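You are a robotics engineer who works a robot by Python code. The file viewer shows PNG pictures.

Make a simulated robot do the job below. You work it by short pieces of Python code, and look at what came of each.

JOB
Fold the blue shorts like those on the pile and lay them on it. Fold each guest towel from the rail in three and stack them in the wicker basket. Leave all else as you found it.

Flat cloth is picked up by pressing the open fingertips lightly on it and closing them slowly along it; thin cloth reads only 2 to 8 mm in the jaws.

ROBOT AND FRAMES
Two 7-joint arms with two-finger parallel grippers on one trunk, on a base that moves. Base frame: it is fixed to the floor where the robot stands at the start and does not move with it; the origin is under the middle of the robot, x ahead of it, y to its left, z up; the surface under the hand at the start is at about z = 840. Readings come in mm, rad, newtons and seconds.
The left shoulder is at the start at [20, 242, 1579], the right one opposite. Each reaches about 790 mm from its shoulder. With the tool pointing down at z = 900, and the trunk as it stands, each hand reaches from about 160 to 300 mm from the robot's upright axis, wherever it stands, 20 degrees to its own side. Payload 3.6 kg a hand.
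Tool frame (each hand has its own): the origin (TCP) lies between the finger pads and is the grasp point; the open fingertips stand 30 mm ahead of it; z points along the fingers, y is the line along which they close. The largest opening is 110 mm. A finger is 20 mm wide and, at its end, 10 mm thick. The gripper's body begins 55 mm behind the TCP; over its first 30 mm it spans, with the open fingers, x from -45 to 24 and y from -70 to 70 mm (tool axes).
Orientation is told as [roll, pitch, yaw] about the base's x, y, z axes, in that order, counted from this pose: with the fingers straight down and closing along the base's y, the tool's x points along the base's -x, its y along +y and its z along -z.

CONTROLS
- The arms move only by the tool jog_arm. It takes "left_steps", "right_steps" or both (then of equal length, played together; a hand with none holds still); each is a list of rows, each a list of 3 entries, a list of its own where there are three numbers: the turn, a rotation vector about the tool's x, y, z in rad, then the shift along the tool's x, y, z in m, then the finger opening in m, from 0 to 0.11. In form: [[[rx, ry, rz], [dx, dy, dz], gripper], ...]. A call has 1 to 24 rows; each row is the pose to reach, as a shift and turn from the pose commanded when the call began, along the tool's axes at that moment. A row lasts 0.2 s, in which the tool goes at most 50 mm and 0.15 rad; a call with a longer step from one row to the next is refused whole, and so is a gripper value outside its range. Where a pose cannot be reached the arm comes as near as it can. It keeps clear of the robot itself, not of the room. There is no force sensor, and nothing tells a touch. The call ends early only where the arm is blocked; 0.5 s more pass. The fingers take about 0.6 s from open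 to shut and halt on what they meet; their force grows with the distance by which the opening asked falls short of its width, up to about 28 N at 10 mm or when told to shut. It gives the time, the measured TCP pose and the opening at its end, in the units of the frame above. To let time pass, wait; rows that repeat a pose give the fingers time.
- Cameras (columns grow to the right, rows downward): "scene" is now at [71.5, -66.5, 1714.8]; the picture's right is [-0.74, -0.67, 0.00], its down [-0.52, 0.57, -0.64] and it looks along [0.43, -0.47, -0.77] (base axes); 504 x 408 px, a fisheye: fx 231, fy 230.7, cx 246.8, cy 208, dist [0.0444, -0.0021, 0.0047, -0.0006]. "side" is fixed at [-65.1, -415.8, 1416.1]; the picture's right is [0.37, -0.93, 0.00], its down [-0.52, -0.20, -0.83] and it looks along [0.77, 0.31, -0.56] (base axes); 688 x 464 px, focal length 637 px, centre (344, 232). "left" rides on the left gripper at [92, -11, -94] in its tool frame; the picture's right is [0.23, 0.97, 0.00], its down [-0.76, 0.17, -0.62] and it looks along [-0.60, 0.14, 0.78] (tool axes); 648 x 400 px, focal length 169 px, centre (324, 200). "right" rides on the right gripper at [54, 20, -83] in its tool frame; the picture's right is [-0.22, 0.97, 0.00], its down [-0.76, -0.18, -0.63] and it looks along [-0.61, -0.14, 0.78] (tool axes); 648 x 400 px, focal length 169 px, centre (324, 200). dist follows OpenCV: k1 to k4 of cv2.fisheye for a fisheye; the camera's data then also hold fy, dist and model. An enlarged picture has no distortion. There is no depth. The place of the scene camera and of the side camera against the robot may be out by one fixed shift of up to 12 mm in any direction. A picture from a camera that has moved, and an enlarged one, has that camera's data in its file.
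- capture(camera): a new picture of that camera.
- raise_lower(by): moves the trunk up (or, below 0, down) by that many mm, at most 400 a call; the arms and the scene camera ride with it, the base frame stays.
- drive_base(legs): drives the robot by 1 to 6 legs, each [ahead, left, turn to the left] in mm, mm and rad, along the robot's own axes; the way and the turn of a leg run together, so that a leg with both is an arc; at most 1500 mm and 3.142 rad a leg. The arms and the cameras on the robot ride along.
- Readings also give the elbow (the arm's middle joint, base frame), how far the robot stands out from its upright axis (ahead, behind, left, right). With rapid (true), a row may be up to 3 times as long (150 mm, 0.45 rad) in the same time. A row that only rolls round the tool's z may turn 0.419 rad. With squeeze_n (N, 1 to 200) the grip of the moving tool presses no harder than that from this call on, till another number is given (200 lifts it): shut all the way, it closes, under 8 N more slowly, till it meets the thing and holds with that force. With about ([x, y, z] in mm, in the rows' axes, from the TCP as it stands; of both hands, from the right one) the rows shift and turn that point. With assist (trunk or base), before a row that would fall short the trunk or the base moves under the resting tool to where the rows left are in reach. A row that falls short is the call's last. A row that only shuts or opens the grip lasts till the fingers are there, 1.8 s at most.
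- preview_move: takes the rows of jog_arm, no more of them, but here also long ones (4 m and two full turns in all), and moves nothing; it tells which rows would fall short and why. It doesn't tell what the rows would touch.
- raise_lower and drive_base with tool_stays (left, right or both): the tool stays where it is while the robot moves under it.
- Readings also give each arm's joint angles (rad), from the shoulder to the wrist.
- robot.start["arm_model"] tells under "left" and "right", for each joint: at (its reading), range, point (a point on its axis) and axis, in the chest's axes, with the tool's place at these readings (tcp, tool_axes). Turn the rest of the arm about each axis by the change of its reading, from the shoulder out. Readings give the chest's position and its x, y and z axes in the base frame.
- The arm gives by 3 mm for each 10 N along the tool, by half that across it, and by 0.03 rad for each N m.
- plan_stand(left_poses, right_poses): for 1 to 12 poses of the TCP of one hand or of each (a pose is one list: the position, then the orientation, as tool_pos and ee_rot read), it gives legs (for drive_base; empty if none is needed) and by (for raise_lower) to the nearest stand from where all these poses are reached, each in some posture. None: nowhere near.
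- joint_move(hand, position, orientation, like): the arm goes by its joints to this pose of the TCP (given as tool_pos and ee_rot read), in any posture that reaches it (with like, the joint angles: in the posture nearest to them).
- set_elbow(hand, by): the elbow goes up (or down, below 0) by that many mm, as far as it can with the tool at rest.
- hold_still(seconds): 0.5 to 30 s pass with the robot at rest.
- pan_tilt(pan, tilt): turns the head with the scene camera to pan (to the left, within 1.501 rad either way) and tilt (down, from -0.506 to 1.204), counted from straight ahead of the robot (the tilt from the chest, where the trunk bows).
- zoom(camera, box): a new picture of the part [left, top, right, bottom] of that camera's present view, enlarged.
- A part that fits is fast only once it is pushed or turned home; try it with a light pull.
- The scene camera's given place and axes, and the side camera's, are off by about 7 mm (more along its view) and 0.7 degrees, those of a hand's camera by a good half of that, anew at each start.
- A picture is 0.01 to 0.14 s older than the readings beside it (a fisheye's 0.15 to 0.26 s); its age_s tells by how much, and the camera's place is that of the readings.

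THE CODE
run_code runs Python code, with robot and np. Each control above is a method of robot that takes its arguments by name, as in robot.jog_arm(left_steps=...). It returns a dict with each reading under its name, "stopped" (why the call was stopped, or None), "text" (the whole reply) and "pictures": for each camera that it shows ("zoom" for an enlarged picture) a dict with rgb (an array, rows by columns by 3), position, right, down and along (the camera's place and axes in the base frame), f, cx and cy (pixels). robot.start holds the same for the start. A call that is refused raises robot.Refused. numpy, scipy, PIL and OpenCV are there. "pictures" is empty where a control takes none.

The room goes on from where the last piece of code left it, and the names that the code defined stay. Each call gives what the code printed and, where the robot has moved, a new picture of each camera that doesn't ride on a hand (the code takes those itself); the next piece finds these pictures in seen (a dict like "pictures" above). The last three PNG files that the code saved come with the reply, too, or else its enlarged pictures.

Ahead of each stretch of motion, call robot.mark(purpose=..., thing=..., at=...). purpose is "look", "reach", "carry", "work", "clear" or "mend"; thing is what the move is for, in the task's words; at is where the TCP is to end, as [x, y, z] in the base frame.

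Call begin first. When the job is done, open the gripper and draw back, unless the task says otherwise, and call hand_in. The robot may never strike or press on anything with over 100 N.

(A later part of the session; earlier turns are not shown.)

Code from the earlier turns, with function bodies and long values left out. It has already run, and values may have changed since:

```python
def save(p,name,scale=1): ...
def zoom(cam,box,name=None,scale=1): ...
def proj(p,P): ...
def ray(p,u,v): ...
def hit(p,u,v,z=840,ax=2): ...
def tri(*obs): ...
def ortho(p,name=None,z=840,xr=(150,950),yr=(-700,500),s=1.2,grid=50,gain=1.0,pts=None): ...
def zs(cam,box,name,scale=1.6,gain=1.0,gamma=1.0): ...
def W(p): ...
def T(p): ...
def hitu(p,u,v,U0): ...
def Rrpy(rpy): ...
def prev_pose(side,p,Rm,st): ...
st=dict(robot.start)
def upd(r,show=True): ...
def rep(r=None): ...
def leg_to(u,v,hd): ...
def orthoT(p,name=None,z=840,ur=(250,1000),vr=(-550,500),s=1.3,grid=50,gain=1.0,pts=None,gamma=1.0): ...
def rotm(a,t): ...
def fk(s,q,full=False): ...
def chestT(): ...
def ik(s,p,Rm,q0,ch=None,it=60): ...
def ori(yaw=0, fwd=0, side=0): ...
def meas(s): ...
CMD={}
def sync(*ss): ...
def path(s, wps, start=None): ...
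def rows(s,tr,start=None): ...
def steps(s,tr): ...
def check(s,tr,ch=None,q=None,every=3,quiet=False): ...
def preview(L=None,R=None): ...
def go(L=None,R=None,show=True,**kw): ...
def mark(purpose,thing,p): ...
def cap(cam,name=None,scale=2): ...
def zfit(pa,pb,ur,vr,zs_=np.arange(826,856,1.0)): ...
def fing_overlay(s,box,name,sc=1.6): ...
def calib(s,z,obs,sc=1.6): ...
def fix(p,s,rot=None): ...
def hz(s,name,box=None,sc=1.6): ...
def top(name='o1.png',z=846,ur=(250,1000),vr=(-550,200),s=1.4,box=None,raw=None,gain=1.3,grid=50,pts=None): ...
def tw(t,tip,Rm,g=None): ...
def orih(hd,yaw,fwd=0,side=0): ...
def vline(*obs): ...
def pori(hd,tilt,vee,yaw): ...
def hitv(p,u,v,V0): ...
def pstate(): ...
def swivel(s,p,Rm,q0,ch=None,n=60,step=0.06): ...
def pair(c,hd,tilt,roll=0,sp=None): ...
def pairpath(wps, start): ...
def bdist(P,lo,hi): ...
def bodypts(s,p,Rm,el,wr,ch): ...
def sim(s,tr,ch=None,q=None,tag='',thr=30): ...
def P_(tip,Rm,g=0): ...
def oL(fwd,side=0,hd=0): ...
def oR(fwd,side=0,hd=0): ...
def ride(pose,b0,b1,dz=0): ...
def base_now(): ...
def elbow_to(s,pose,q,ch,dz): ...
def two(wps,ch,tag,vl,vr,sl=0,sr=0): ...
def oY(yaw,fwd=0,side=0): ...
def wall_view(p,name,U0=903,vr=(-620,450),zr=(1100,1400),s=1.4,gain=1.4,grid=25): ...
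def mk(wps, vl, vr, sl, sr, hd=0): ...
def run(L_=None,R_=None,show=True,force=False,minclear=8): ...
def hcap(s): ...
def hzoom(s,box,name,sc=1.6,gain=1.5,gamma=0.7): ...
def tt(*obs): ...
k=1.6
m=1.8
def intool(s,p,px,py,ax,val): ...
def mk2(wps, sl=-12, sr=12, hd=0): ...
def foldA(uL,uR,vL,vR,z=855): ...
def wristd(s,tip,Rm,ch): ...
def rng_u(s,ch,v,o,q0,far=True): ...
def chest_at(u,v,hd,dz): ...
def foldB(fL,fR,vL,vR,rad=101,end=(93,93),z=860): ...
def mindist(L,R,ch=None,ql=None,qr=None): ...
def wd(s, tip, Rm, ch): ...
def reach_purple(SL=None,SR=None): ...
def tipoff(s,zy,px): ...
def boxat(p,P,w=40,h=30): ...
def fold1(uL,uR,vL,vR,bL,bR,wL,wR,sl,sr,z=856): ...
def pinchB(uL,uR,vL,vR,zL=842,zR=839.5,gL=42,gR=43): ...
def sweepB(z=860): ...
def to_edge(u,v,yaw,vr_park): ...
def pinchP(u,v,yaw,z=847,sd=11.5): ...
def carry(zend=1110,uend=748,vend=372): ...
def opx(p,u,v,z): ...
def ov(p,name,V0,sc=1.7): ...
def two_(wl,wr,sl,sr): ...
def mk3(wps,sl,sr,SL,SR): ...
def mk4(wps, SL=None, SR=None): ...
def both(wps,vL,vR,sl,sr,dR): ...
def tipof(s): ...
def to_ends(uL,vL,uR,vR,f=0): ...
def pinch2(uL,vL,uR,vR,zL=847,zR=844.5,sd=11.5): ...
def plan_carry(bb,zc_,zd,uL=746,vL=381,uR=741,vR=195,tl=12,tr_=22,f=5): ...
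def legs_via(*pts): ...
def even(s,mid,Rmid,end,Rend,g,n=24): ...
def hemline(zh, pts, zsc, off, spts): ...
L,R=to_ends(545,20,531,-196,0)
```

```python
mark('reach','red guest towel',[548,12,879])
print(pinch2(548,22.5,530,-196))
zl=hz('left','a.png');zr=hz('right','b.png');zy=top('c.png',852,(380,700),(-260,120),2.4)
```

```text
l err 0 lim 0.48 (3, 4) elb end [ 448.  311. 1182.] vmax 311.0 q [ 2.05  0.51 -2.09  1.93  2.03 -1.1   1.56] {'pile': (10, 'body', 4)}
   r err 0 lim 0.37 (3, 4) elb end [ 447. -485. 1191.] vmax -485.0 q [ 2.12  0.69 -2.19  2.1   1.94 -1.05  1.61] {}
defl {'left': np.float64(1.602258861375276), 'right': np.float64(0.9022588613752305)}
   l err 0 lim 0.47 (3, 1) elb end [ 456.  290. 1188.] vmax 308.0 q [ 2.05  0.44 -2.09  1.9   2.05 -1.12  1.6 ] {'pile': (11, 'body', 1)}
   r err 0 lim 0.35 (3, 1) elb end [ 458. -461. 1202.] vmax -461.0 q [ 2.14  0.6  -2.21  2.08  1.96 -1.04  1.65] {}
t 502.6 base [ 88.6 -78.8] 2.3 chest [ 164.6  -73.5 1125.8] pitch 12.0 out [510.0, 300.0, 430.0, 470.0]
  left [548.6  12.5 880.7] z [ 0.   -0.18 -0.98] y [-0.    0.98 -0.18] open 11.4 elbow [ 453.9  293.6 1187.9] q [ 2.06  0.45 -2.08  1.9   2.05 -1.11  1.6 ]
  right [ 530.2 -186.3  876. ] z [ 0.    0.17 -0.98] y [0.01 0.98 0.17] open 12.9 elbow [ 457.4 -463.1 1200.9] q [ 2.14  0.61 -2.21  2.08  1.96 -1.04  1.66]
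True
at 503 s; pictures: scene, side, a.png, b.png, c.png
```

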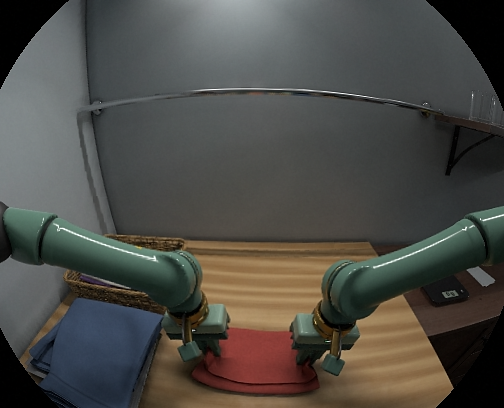

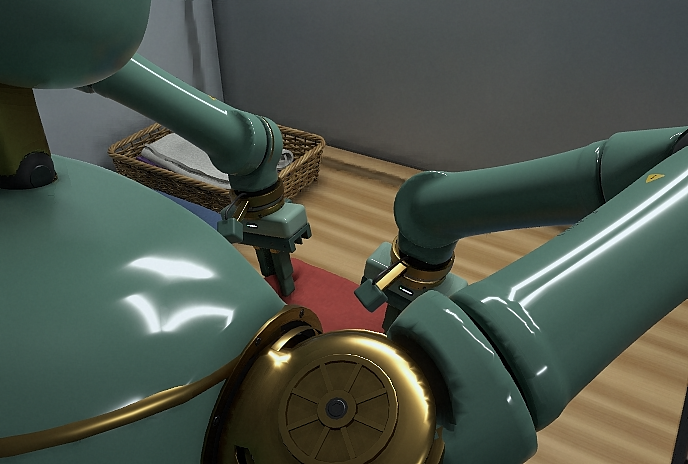

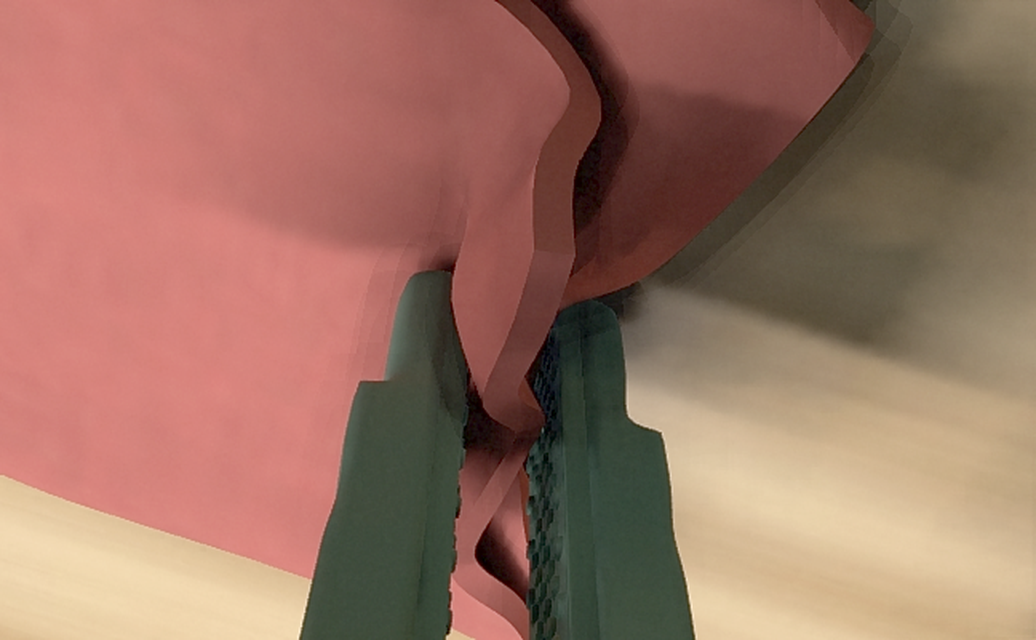

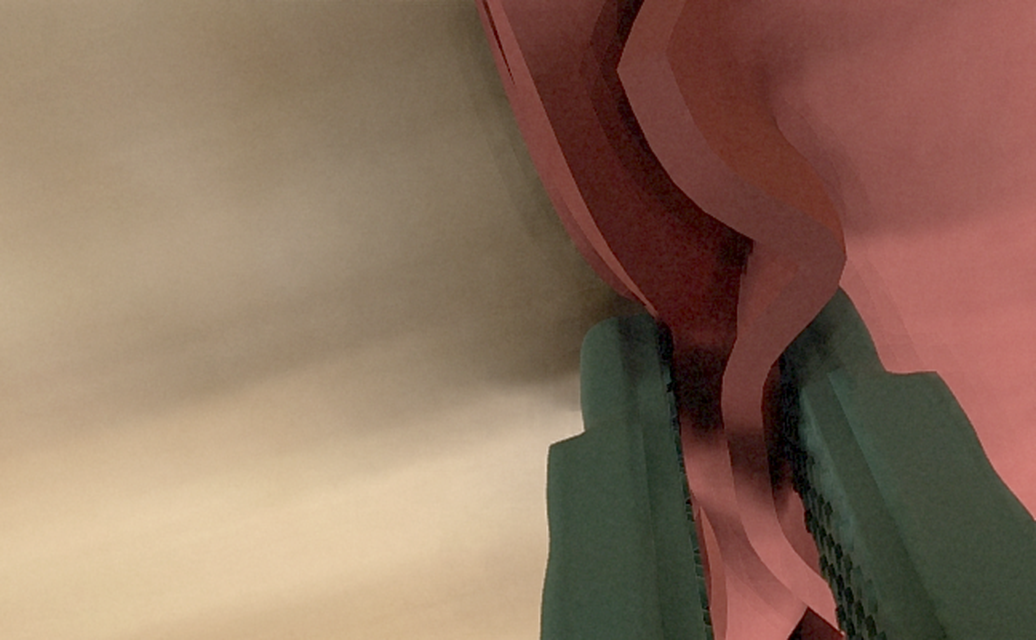

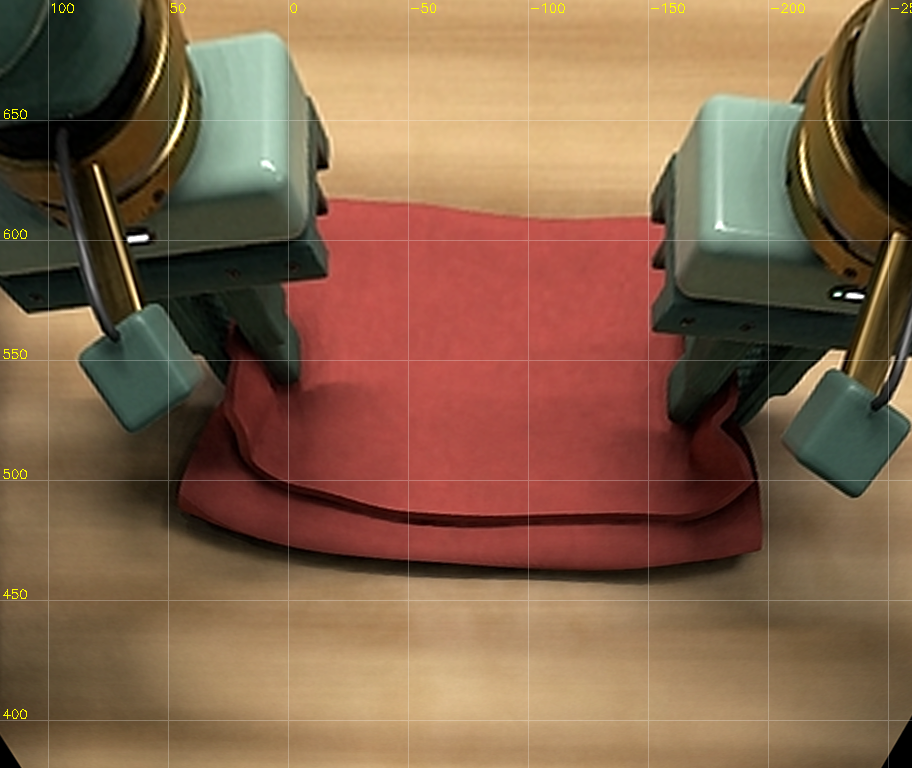

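```python
bb=(116,0,10.5)
L,R=plan_carry(bb,1015,925,uL=749,vL=383,uR=744,vR=197,tl=11,tr_=22,f=5)
mark('carry','red guest towel',L[-1][0])
run(L,R)
e=ride([T(st['left_elbow']),np.eye(3),0],base_now(),bb)[0];print('elbow at stand',e.round())
zy=zs('scene',[110,160,290,310],'a.png',1.8,1.8,0.8);zsd=zs('side',[170,30,430,205],'b.png',1.6,1.5,0.9)
```

```text
l err 0 lim 0.36 (5, 12) elb end [ 465.  244. 1212.] vmax 291.0 q [ 2.12  0.29 -2.02  0.74  2.43 -1.87  0.81] {}
   r err 0 lim 0.28 (5, 21) elb end [ 488. -238. 1197.] vmax -238.0 q [ 2.05 -0.12 -1.86  0.67  2.58 -1.47  1.31] {}
    (53, 21, 'body', 'body') [ 770.  211. 1015.] [ 738.   27. 1012.]
   wd 582 587
   l err 0 lim 0.44 (5, 1) elb end [ 446.  382. 1178.] vmax 382.0 q [ 2.    0.32 -2.09  0.84  2.31 -1.63  0.77] {'wall': (33, 'upper', 5)}
   r err 0 lim 0.28 (2, 1) elb end [ 542. -106. 1163.] vmax -102.0 q [ 1.94 -0.11 -2.    0.75  2.53 -1.22  1.22] {}
    (53, 6, 'body', 'body')
   l err 0 lim 0.36 (5, 12) elb end [ 465.  244. 1212.] vmax 291.0 q [ 2.12  0.29 -2.02  0.74  2.43 -1.87  0.81] {}
   r err 0 lim 0.28 (5, 21) elb end [ 488. -238. 1197.] vmax -238.0 q [ 2.05 -0.12 -1.86  0.67  2.58 -1.47  1.31] {}
t 507.5 base [ 88.6 -78.8] 2.3 chest [ 165.   -73.2 1125.5] pitch 12.0 out [730.0, 300.0, 380.0, 300.0]
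  left [ 766.   206.2 1044. ] z [ 0.11  0.17 -0.98] y [0.13 0.97 0.19] open 10.3 elbow [ 465.3  244.6 1211.9] q [ 2.12  0.29 -2.02  0.74  2.44 -1.87  0.8 ]
  right [ 734.3   16.8 1039.4] z [ 0.13  0.36 -0.92] y [0.1  0.92 0.37] open 8.1 elbow [ 489.  -240.1 1191.1] q [ 2.03 -0.11 -1.77  0.68  2.49 -1.5   1.35]
elbow at stand [ 443.  374. 1212.]
at 508 s; pictures: scene, side, a.png, b.png
```

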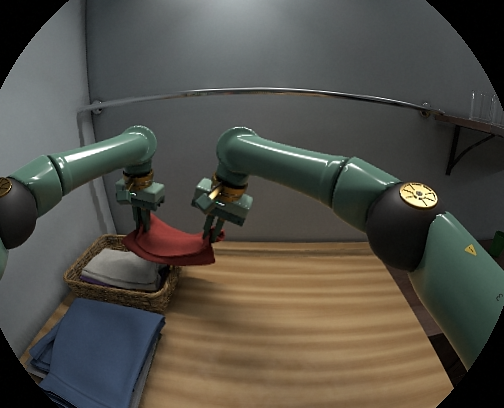

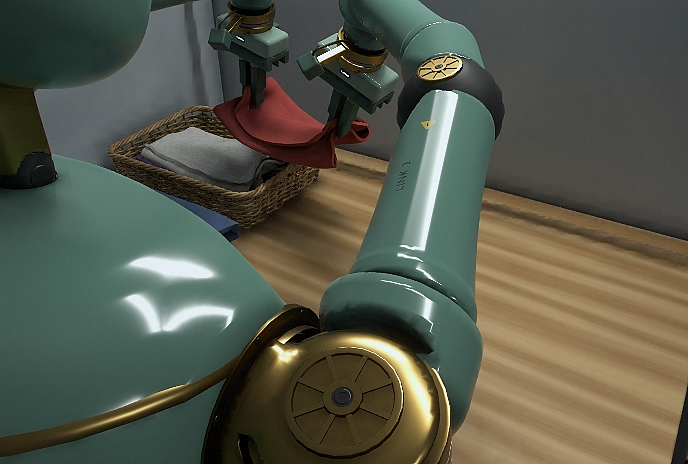

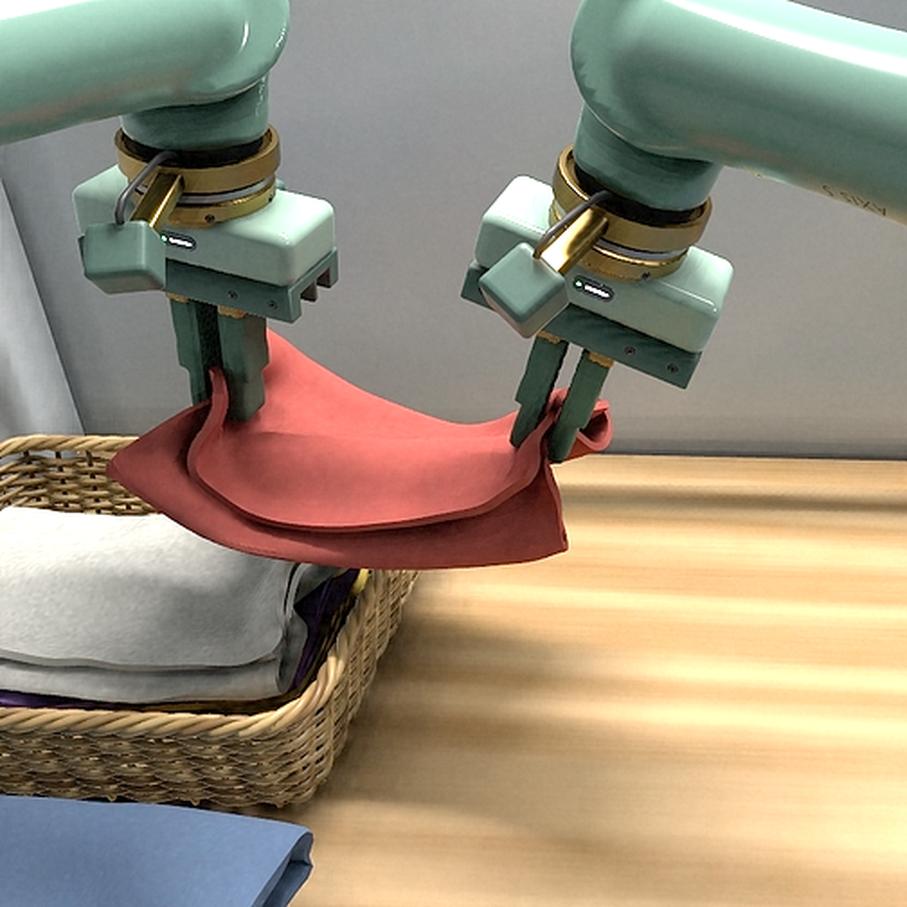

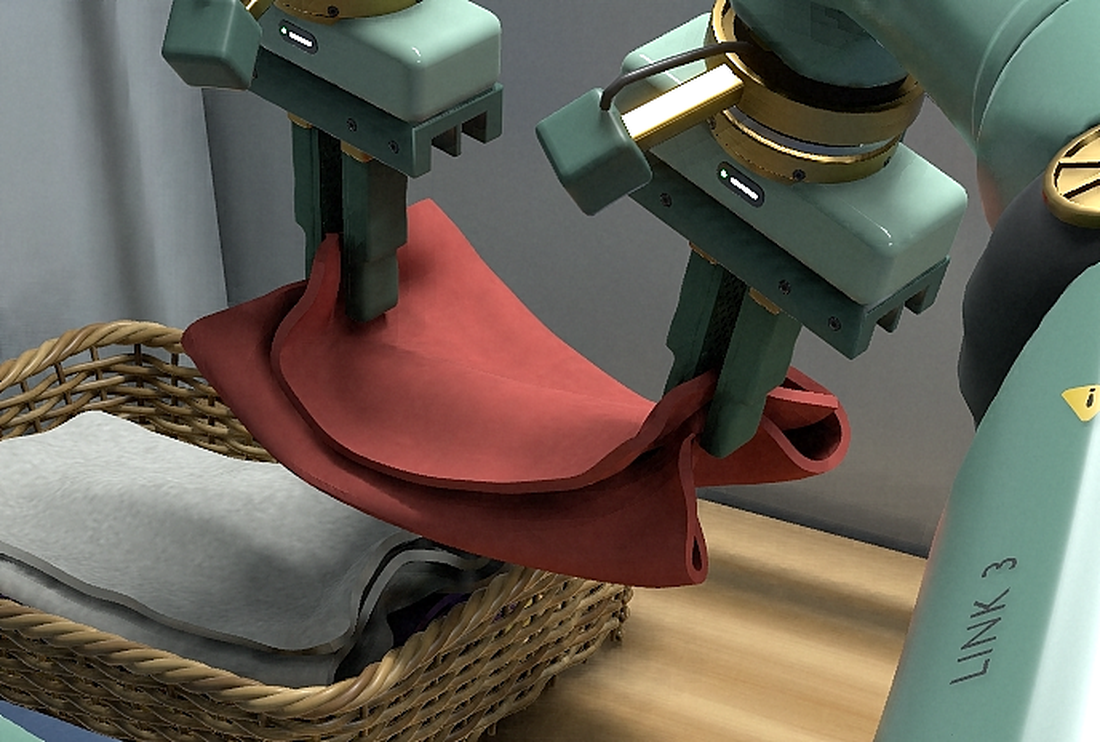

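```python
mark('carry','red guest towel',[746,377,1044])
r=upd(robot.drive_base(legs=[leg_to(*bb)]));sync()
for s in ('left','right'): CMD[s][2]=0
print(tipof('left').round(),tipof('right').round())
zy=zs('scene',[105,170,275,320],'a.png',1.8,1.8,0.8)
hl=hcap('left');hr=hcap('right');save(hl,'b.png',1.6);save(hr,'c.png',1.6)
```

```text
t 509.4 base [118.6   5. ] 10.5 chest [ 190.9   17.4 1125.6] pitch 12.0 out [730.0, 320.0, 380.0, 300.0]
  left [ 746.9  379.3 1043.8] z [ 0.09  0.19 -0.98] y [-0.01  0.98  0.19] open 10.3 elbow [ 443.4  374.9 1212. ] q [ 2.12  0.29 -2.02  0.74  2.44 -1.87  0.8 ]
  right [ 741.7  186.3 1039.4] z [ 0.09  0.37 -0.92] y [-0.03  0.93  0.37] open 8.1 elbow [ 536.3 -103.3 1192.1] q [ 2.03 -0.1  -1.77  0.68  2.49 -1.49  1.35]
[ 749.  385. 1014.] [ 744.  198. 1012.]
at 509 s; pictures: scene, side, a.png, b.png, c.png
```

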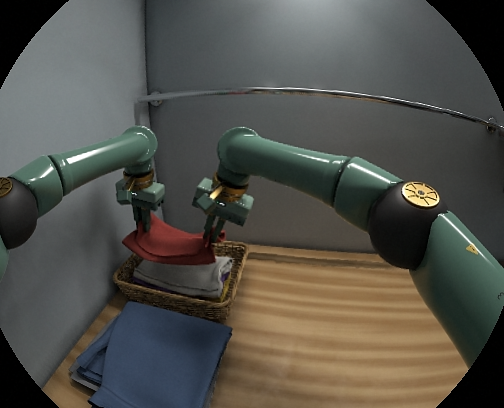

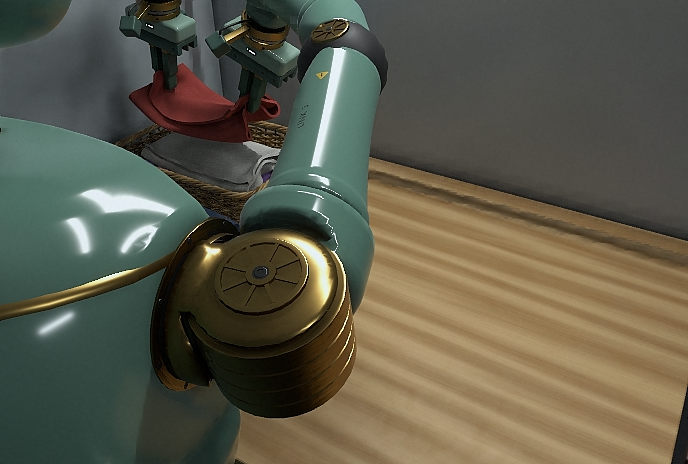

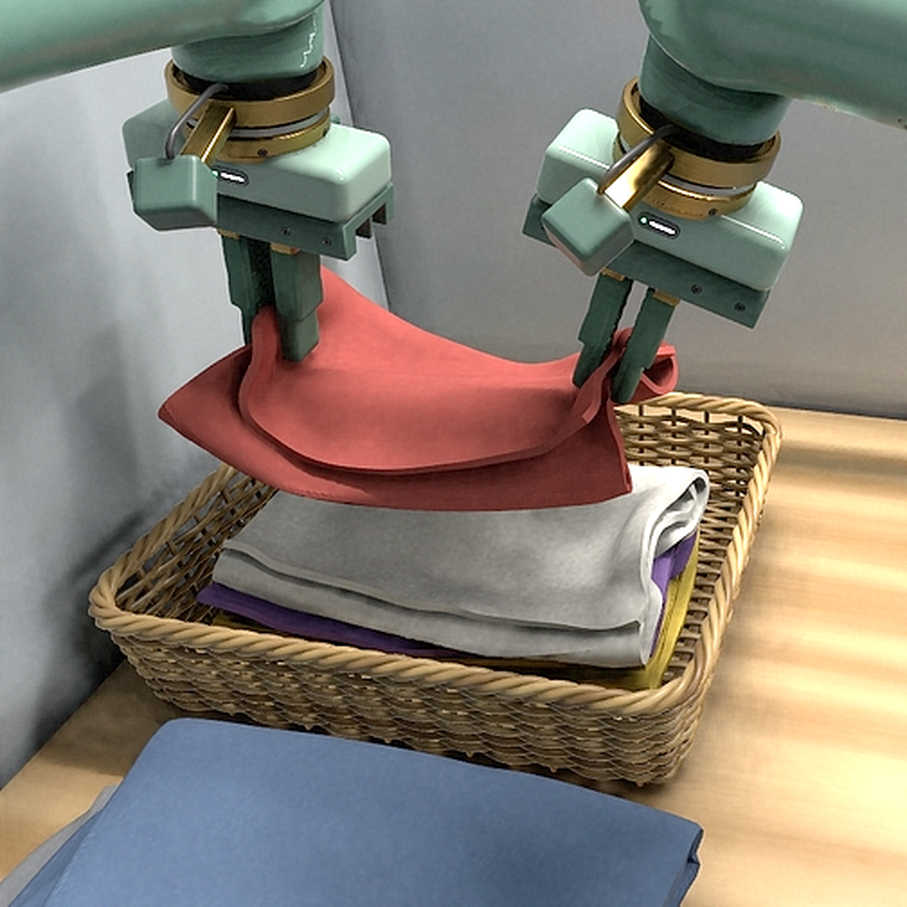

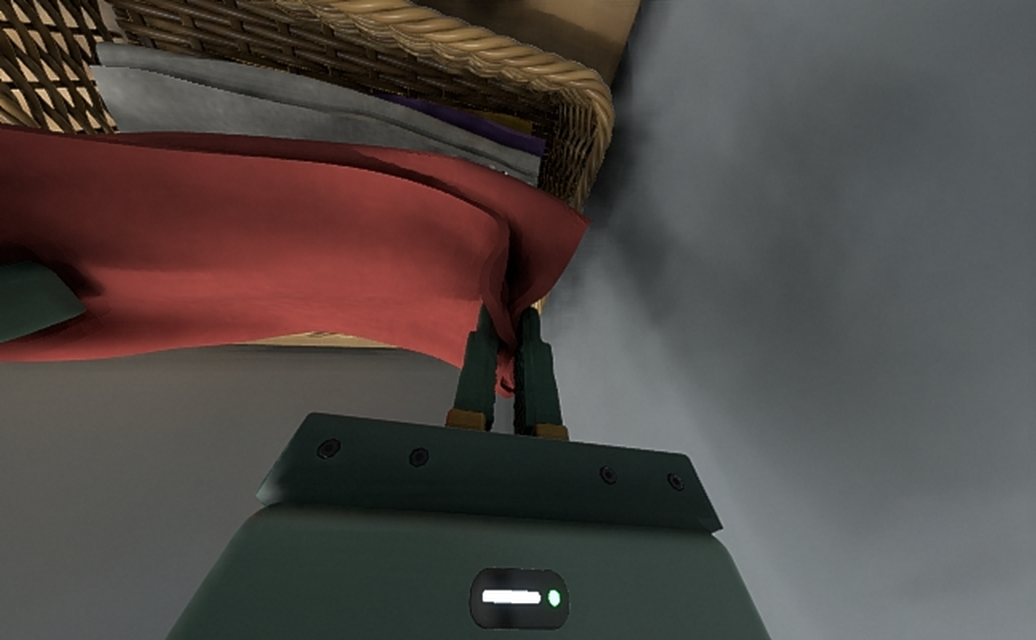

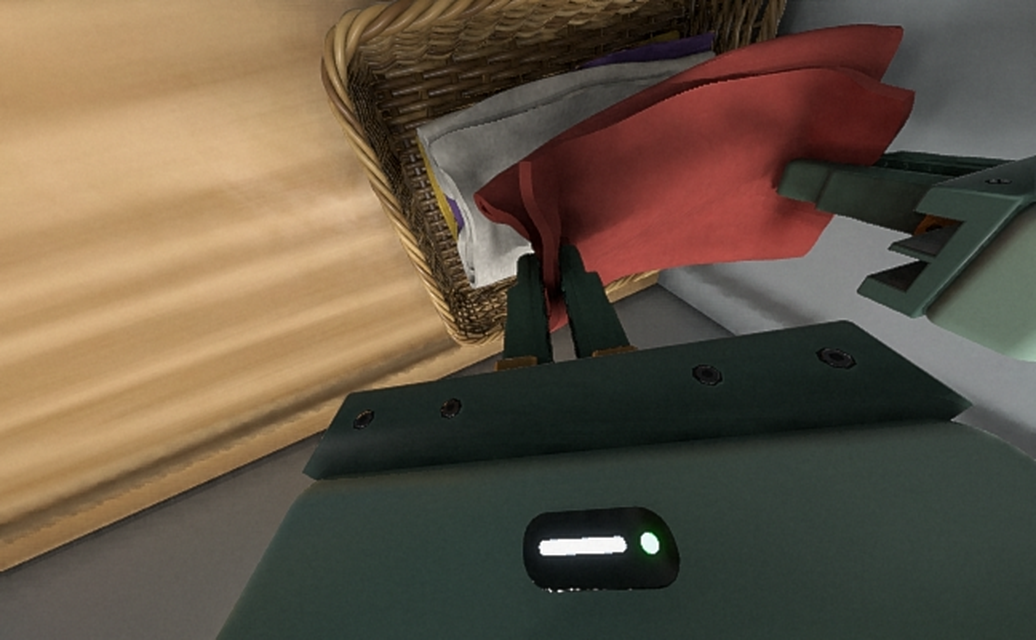

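```python
print('NL',tt((hl,588/k,222/k),(hr,902/k,28/k)),tt((hl,588/k,222/k),(zy,160/m,414/m)))
print('NR',tt((hr,482/k,205/k),(zy,631/m,491/m)))
zsd=zs('side',[115,45,295,165],'a.png',1.6,1.8,0.8)
for nm,P in (('mid',None),):
    print([hitu(zy,440/m,511/m,U0) for U0 in (680,690,700,710)])
print('white near',tt((hl,98/k,44/k),(hr,417/k,130/k)),tt((hl,541/k,158/k),(hr,713/k,52/k)))
zr2=hzoom('right',[285,85,385,225],'b.png',1.6,1.8,0.8)
```

```text
NL (array([ 692.3,  413.6, 1005.5]), [0.2, 0.2]) (array([ 692.8,  416.4, 1002.8]), [1.4, 1.4])
NR (array([718.3, 183.2, 968.4]), [1.8, 1.8])
[array([680. , 266.7, 975. ]), array([690. , 273.1, 965.6]), array([700. , 279.5, 956.3]), array([710. , 285.9, 947. ])]
white near (array([688.2, 168.7, 889. ]), [2.1, 2.1]) (array([692.1, 415.7, 893.8]), [1.0, 1.0])
at 509 s; pictures: a.png, b.png
```

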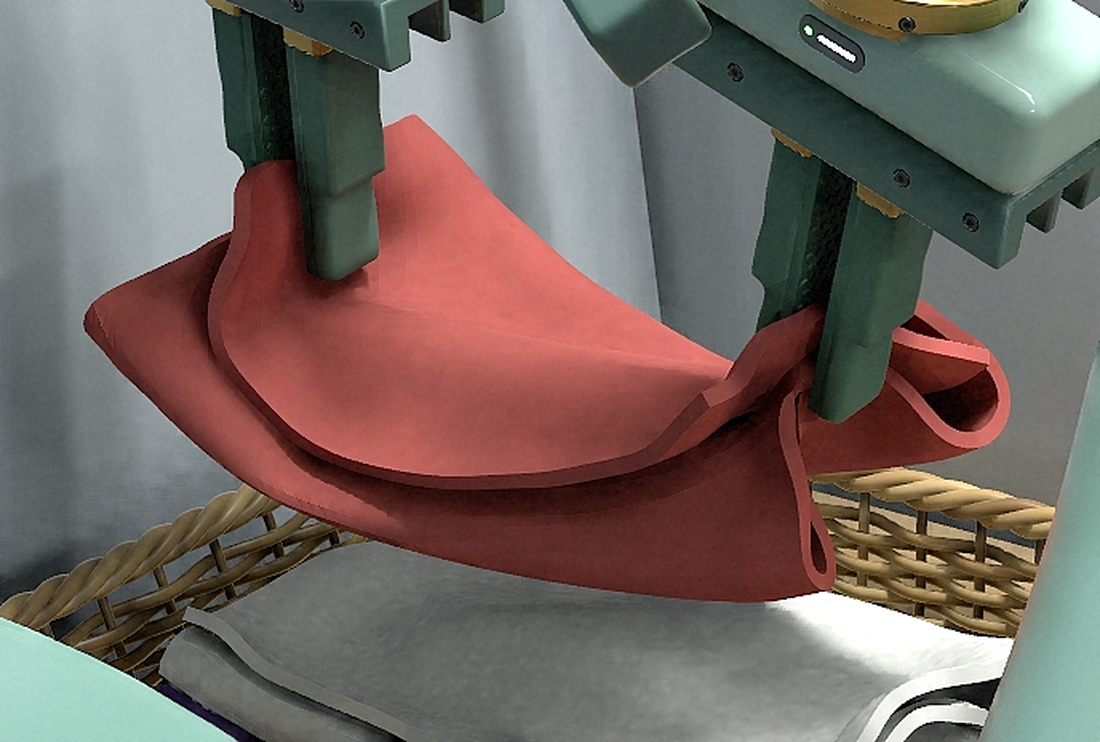

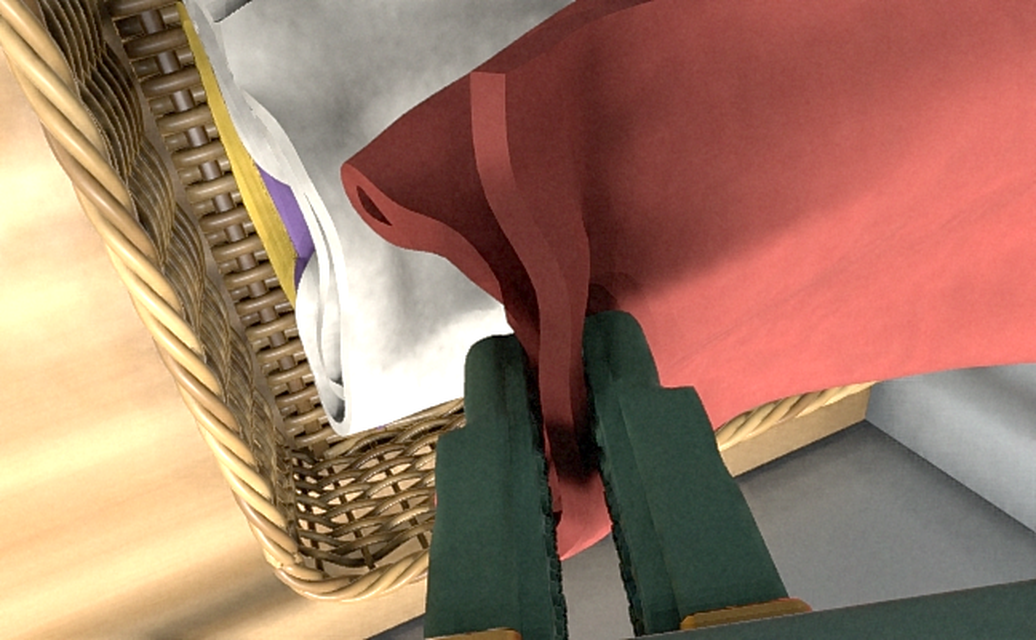

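```python
L=path('left',[tw(6,[742,384,964],ori(0,4,9),0),tw(8,[745,384,946],ori(0,4,8),0),tw(11,[750,385,930],ori(0,3,6),0),tw(14,[753,385,922],ori(0,3,5),0)])
R=path('right',[tw(6,[712,199,962],ori(0,4,21),0),tw(8,[715,199,947],ori(0,4,21),0),tw(11,[736,198,939],ori(0,4,20),0),tw(14,[751,197,934],ori(0,4,20),0)])
q=np.array(st['left_joint angles']);els=[]
for p,Rm,g in L:
    q,e,er,el,wr=ik('left',p,Rm,q);els.append(el[1])
print(np.round(els),mindist(L,R))
if max(els)<396:
    mark('carry','red guest towel',L[-1][0])
    if run(L,R):
        zy=zs('scene',[105,195,265,335],'a.png',1.8,1.8,0.8)
        zsd=zs('side',[115,95,305,220],'b.png',1.6,1.8,0.8)
        hl=hcap('left');hr=hcap('right');save(hr,'c.png',1.6)
```

```text
[377. 381. 384. 387. 390. 392. 392. 391. 389. 386. 383. 381. 380. 379.] (55, 1, 'body', 'body')
   l err 0 lim 0.43 (5, 1) elb end [ 453.  379. 1161.] vmax 392.0 q [ 1.95  0.3  -2.02  0.68  2.41 -1.71  0.67] {'wall': (23, 'upper', 7)}
   r err 0 lim 0.25 (2, 14) elb end [ 538.  -89. 1151.] vmax -89.0 q [ 1.9  -0.15 -1.85  0.61  2.46 -1.41  1.26] {}
t 512.7 base [118.5   4.9] 10.5 chest [ 191.    17.6 1125.6] pitch 12.0 out [740.0, 320.0, 380.0, 300.0]
  left [751.6 381.5 951.5] z [ 0.05  0.09 -0.99] y [-0.    1.    0.09] open 10.2 elbow [ 452.6  381.4 1158.1] q [ 1.94  0.31 -1.96  0.69  2.36 -1.73  0.69]
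  right [748.9 187.  961.5] z [ 0.06  0.35 -0.94] y [-0.02  0.94  0.34] open 7.9 elbow [ 538.1  -90.8 1146. ] q [ 1.88 -0.14 -1.78  0.61  2.39 -1.43  1.28]
at 513 s; pictures: scene, side, a.png, b.png, c.png
```

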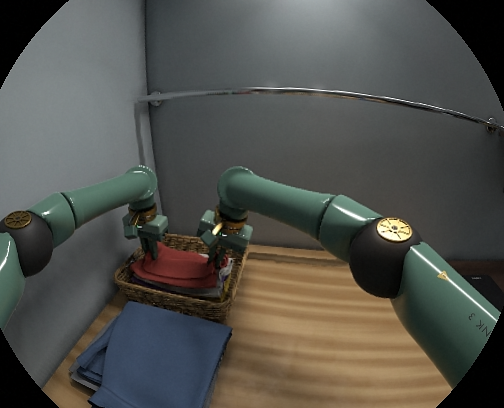

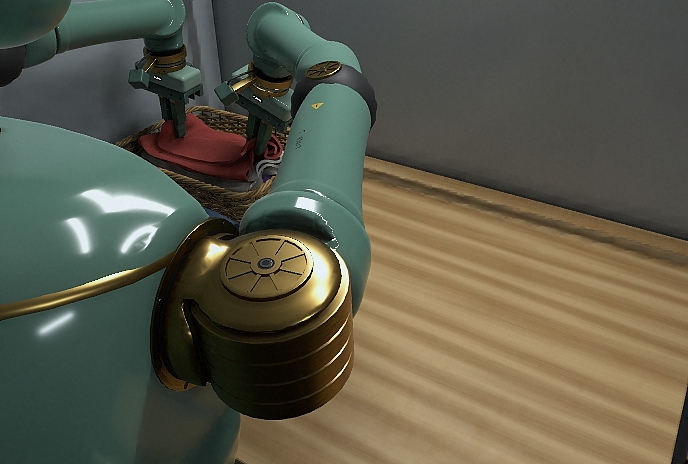

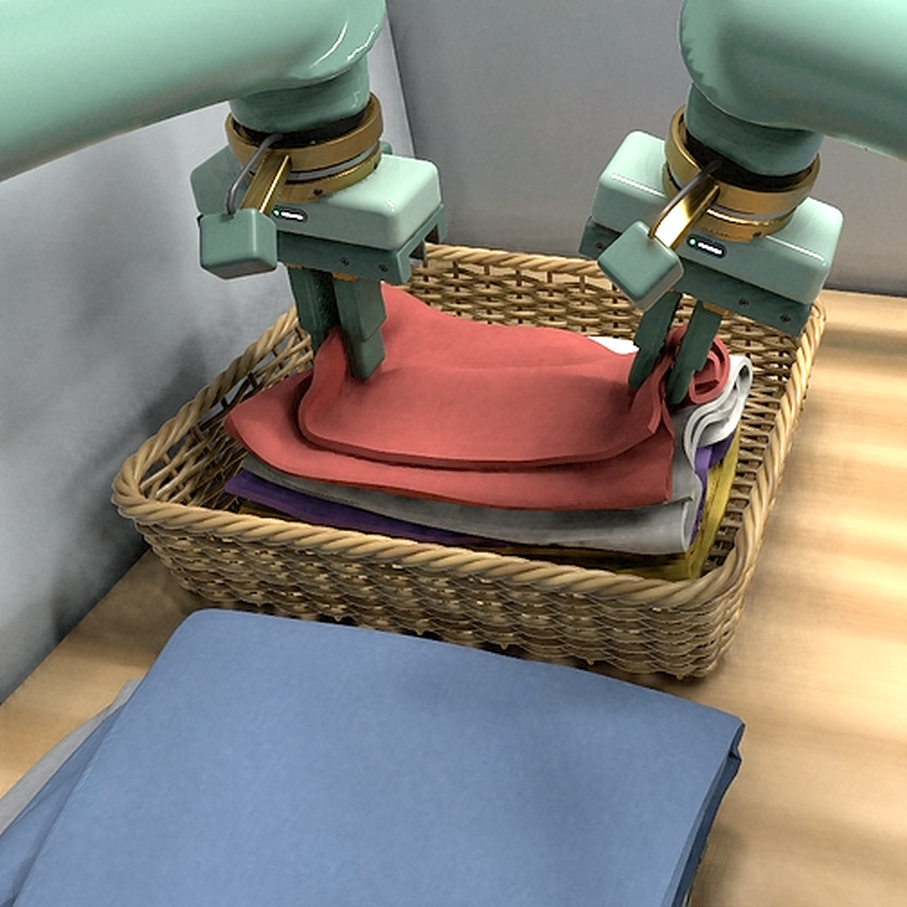

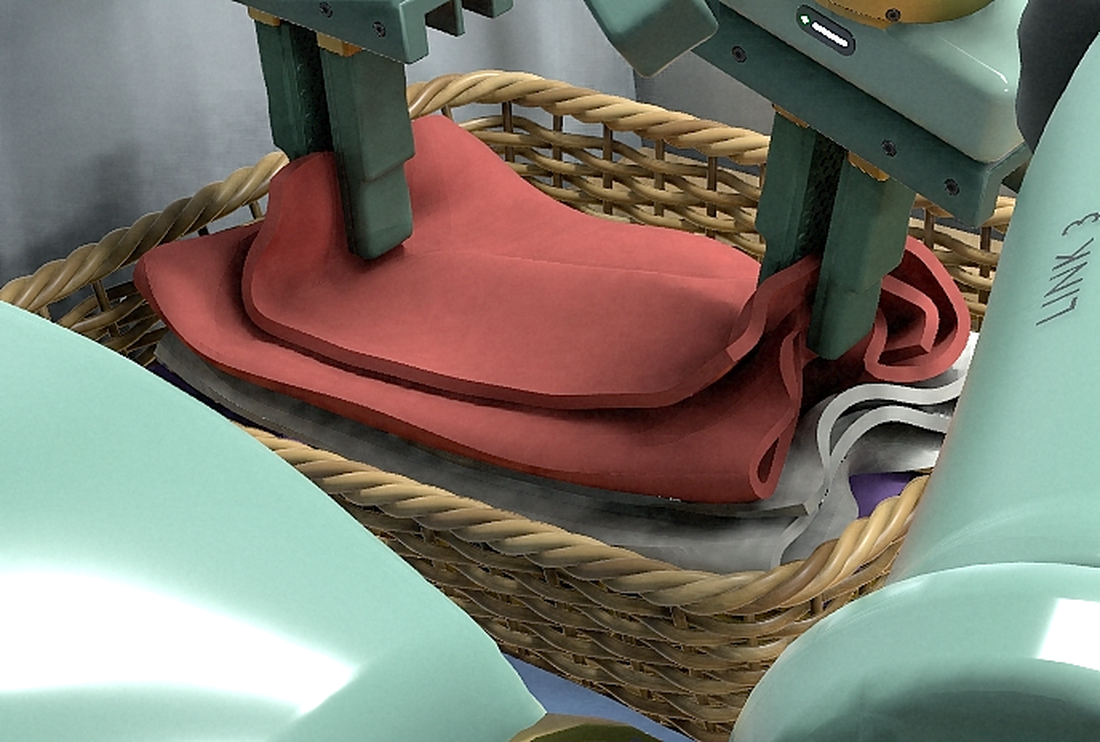

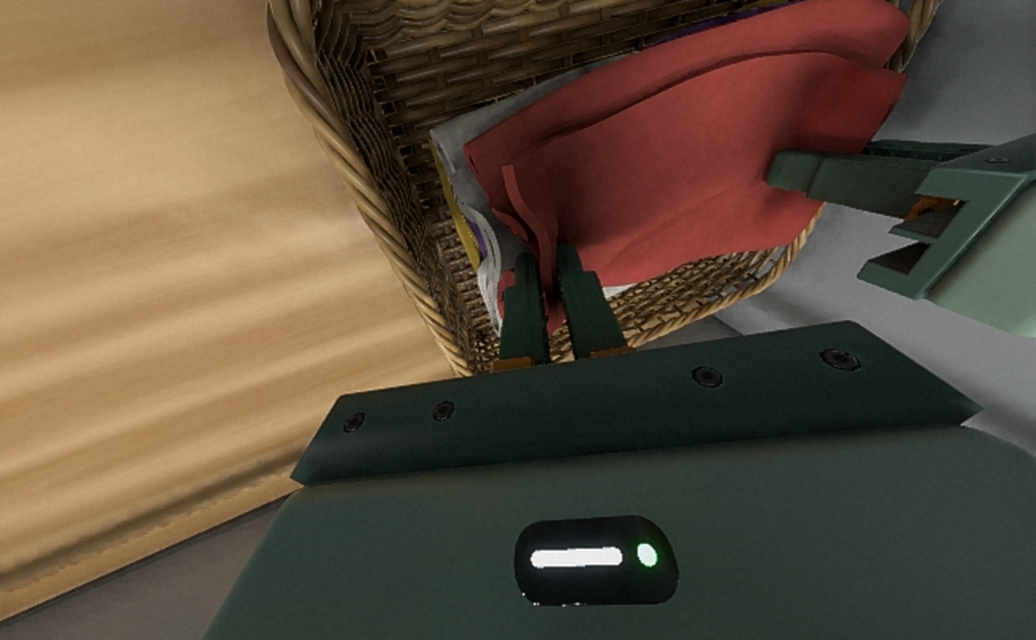

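```python
L=path('left',[tw(4,[752,381,926],ori(0,3,5),0)])
R=path('right',[tw(4,[748,192,955],ori(0,5,20),0)])
mark('mend','red guest towel',R[-1][0])
if run(L,R,show=False):
    zy=zs('scene',[105,195,265,335],'a.png',1.8,1.8,0.8)
    zsd=zs('side',[115,95,305,220],'b.png',1.6,1.8,0.8)
```

```text
l err 0 lim 0.5 (5, 4) elb end [ 452.  382. 1161.] vmax 382.0 q [ 1.94  0.31 -1.96  0.7   2.37 -1.74  0.71] {'wall': (26, 'body', 1)}
   r err 0 lim 0.27 (2, 1) elb end [ 543. -104. 1163.] vmax -93.0 q [ 1.93 -0.1  -1.79  0.71  2.39 -1.43  1.33] {}
at 514 s; pictures: scene, side, a.png, b.png
```

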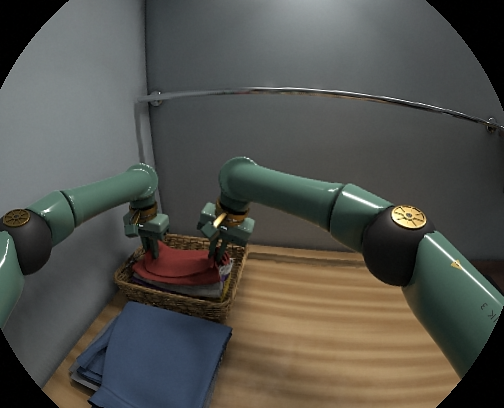

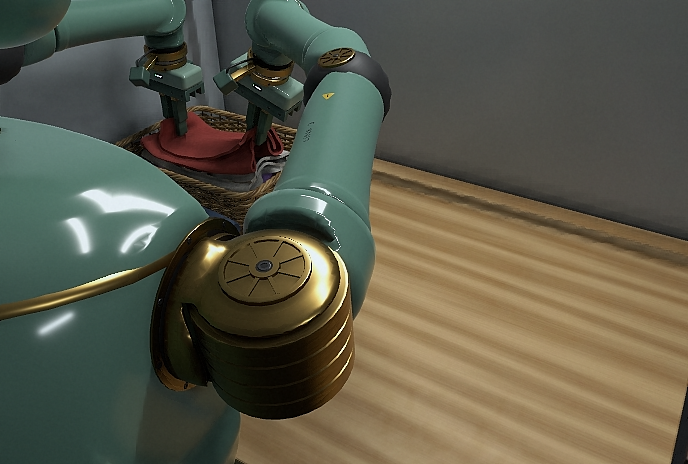

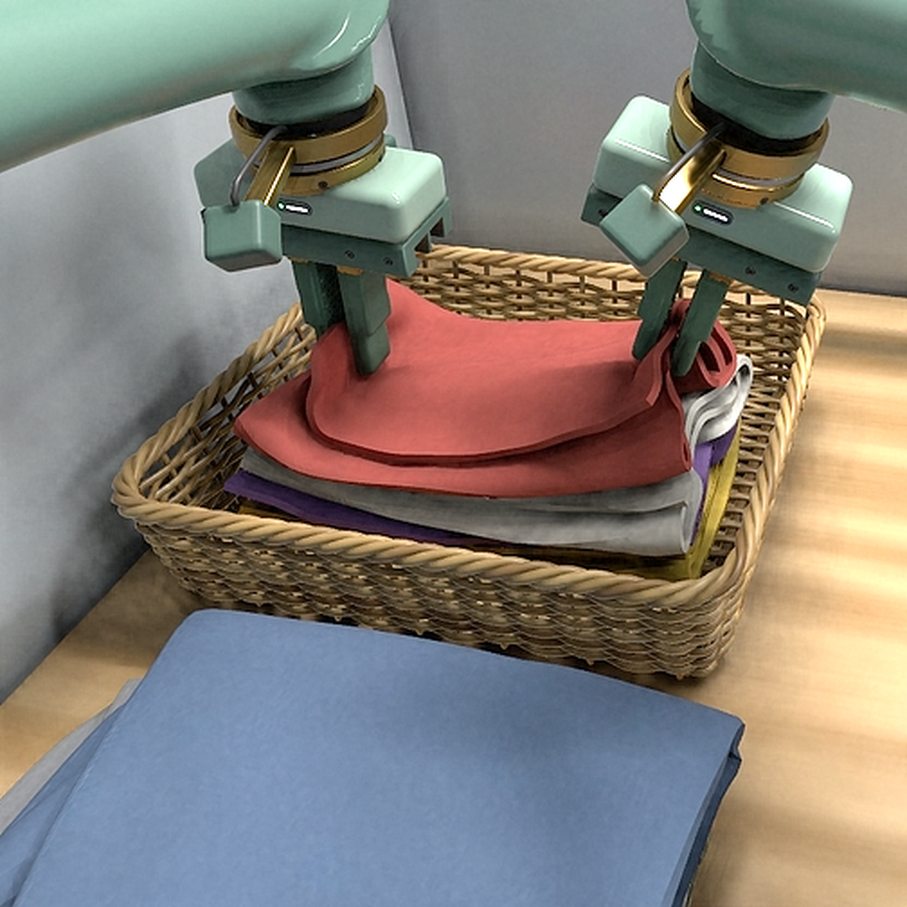

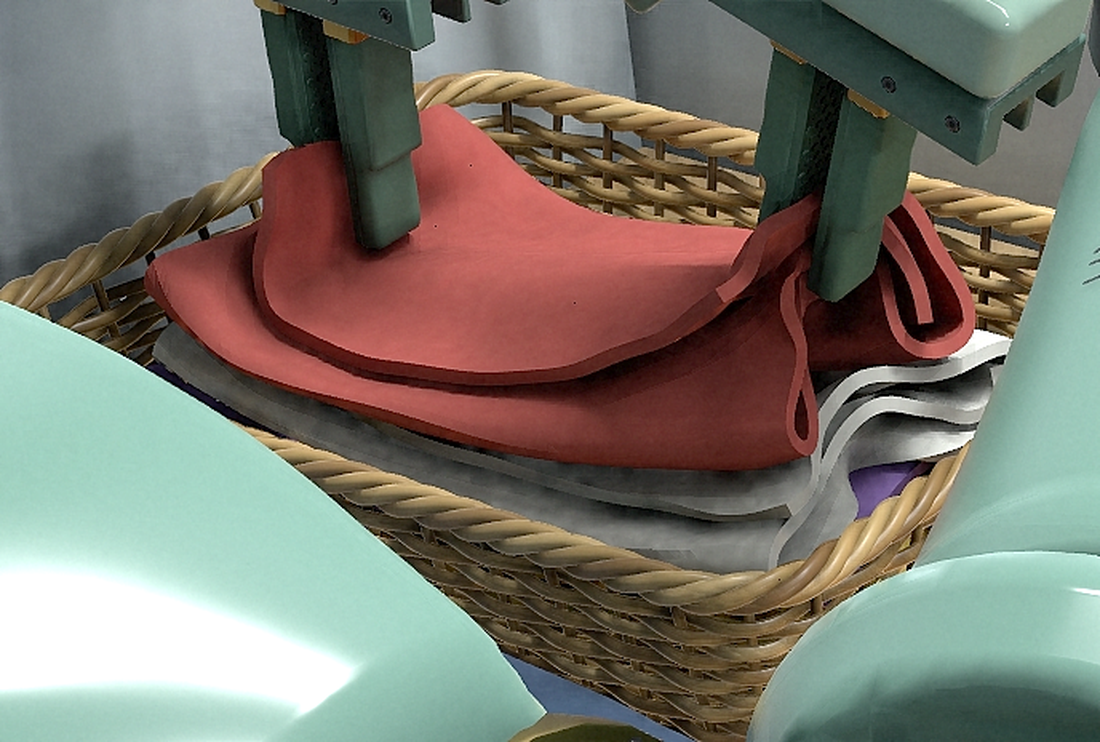

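```python
hr=hcap('right');save(hr,'a.png',1.6)
print('near',tt((zy,689/m,470/m),(zsd,801/k,456/k)),'far bottom',tt((zy,722/m,387/m),(zsd,940/k,358/k)),'far outer',tt((zy,736/m,362/m),(zsd,974/k,312/k)))
print('tip outer',tt((zy,683/m,375/m),(zsd,833/k,300/k)))
p,Rm=meas('right');print(p+Rm@[10,-9,30])
print('white far',tt((zy,745/m,356/m),(zsd,985/k,335/k)),'white B corner',tt((zy,682/m,505/m),(zsd,788/k,512/k)))
```

```text
near (array([706.8, 173.7, 922.8]), [1.8, 1.8]) far bottom (array([770.4, 173.1, 924. ]), [3.5, 3.5]) far outer (array([779. , 166.9, 936. ]), [4.3, 4.3])
tip outer (array([739.5, 184.7, 953.8]), [2.2, 2.2])
[738.37723984 183.99821221 950.83921369]
white far (array([786.8, 165.8, 929.3]), [0.1, 0.1]) white B corner (array([700.4, 175.6, 906.9]), [2.7, 2.7])
at 514 s; pictures: a.png
```

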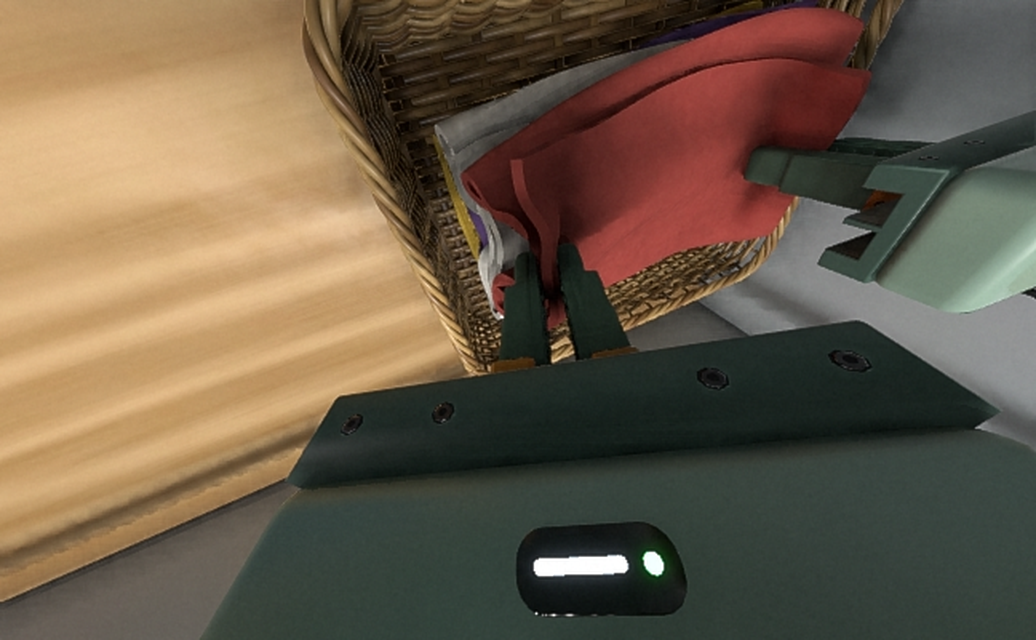

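```python
R=path('right',[tw(5,[724,194,962],ori(0,29,20),0),tw(8,[714,194,948],ori(0,32,20),0),tw(11,[731,193,943],ori(0,32,20),0),tw(14,[746,192,936],ori(0,28,20),0)])
print(mindist([CMD['left']],R))
mark('mend','red guest towel',R[-1][0])
if run(None,R,show=False):
    zy=zs('scene',[105,195,265,335],'a.png',1.8,1.8,0.8)
    zsd=zs('side',[115,95,305,220],'b.png',1.6,1.8,0.8)
    hl=hcap('left');save(hl,'c.png',1.6)
```

```text
(59, 3, 'body', 'body')
   r err 0 lim 0.35 (2, 1) elb end [ 540. -133. 1216.] vmax -119.0 q [ 2.14 -0.02 -2.14  1.27  1.86 -0.84  1.68] {}
at 517 s; pictures: scene, side, a.png, b.png, c.png
```

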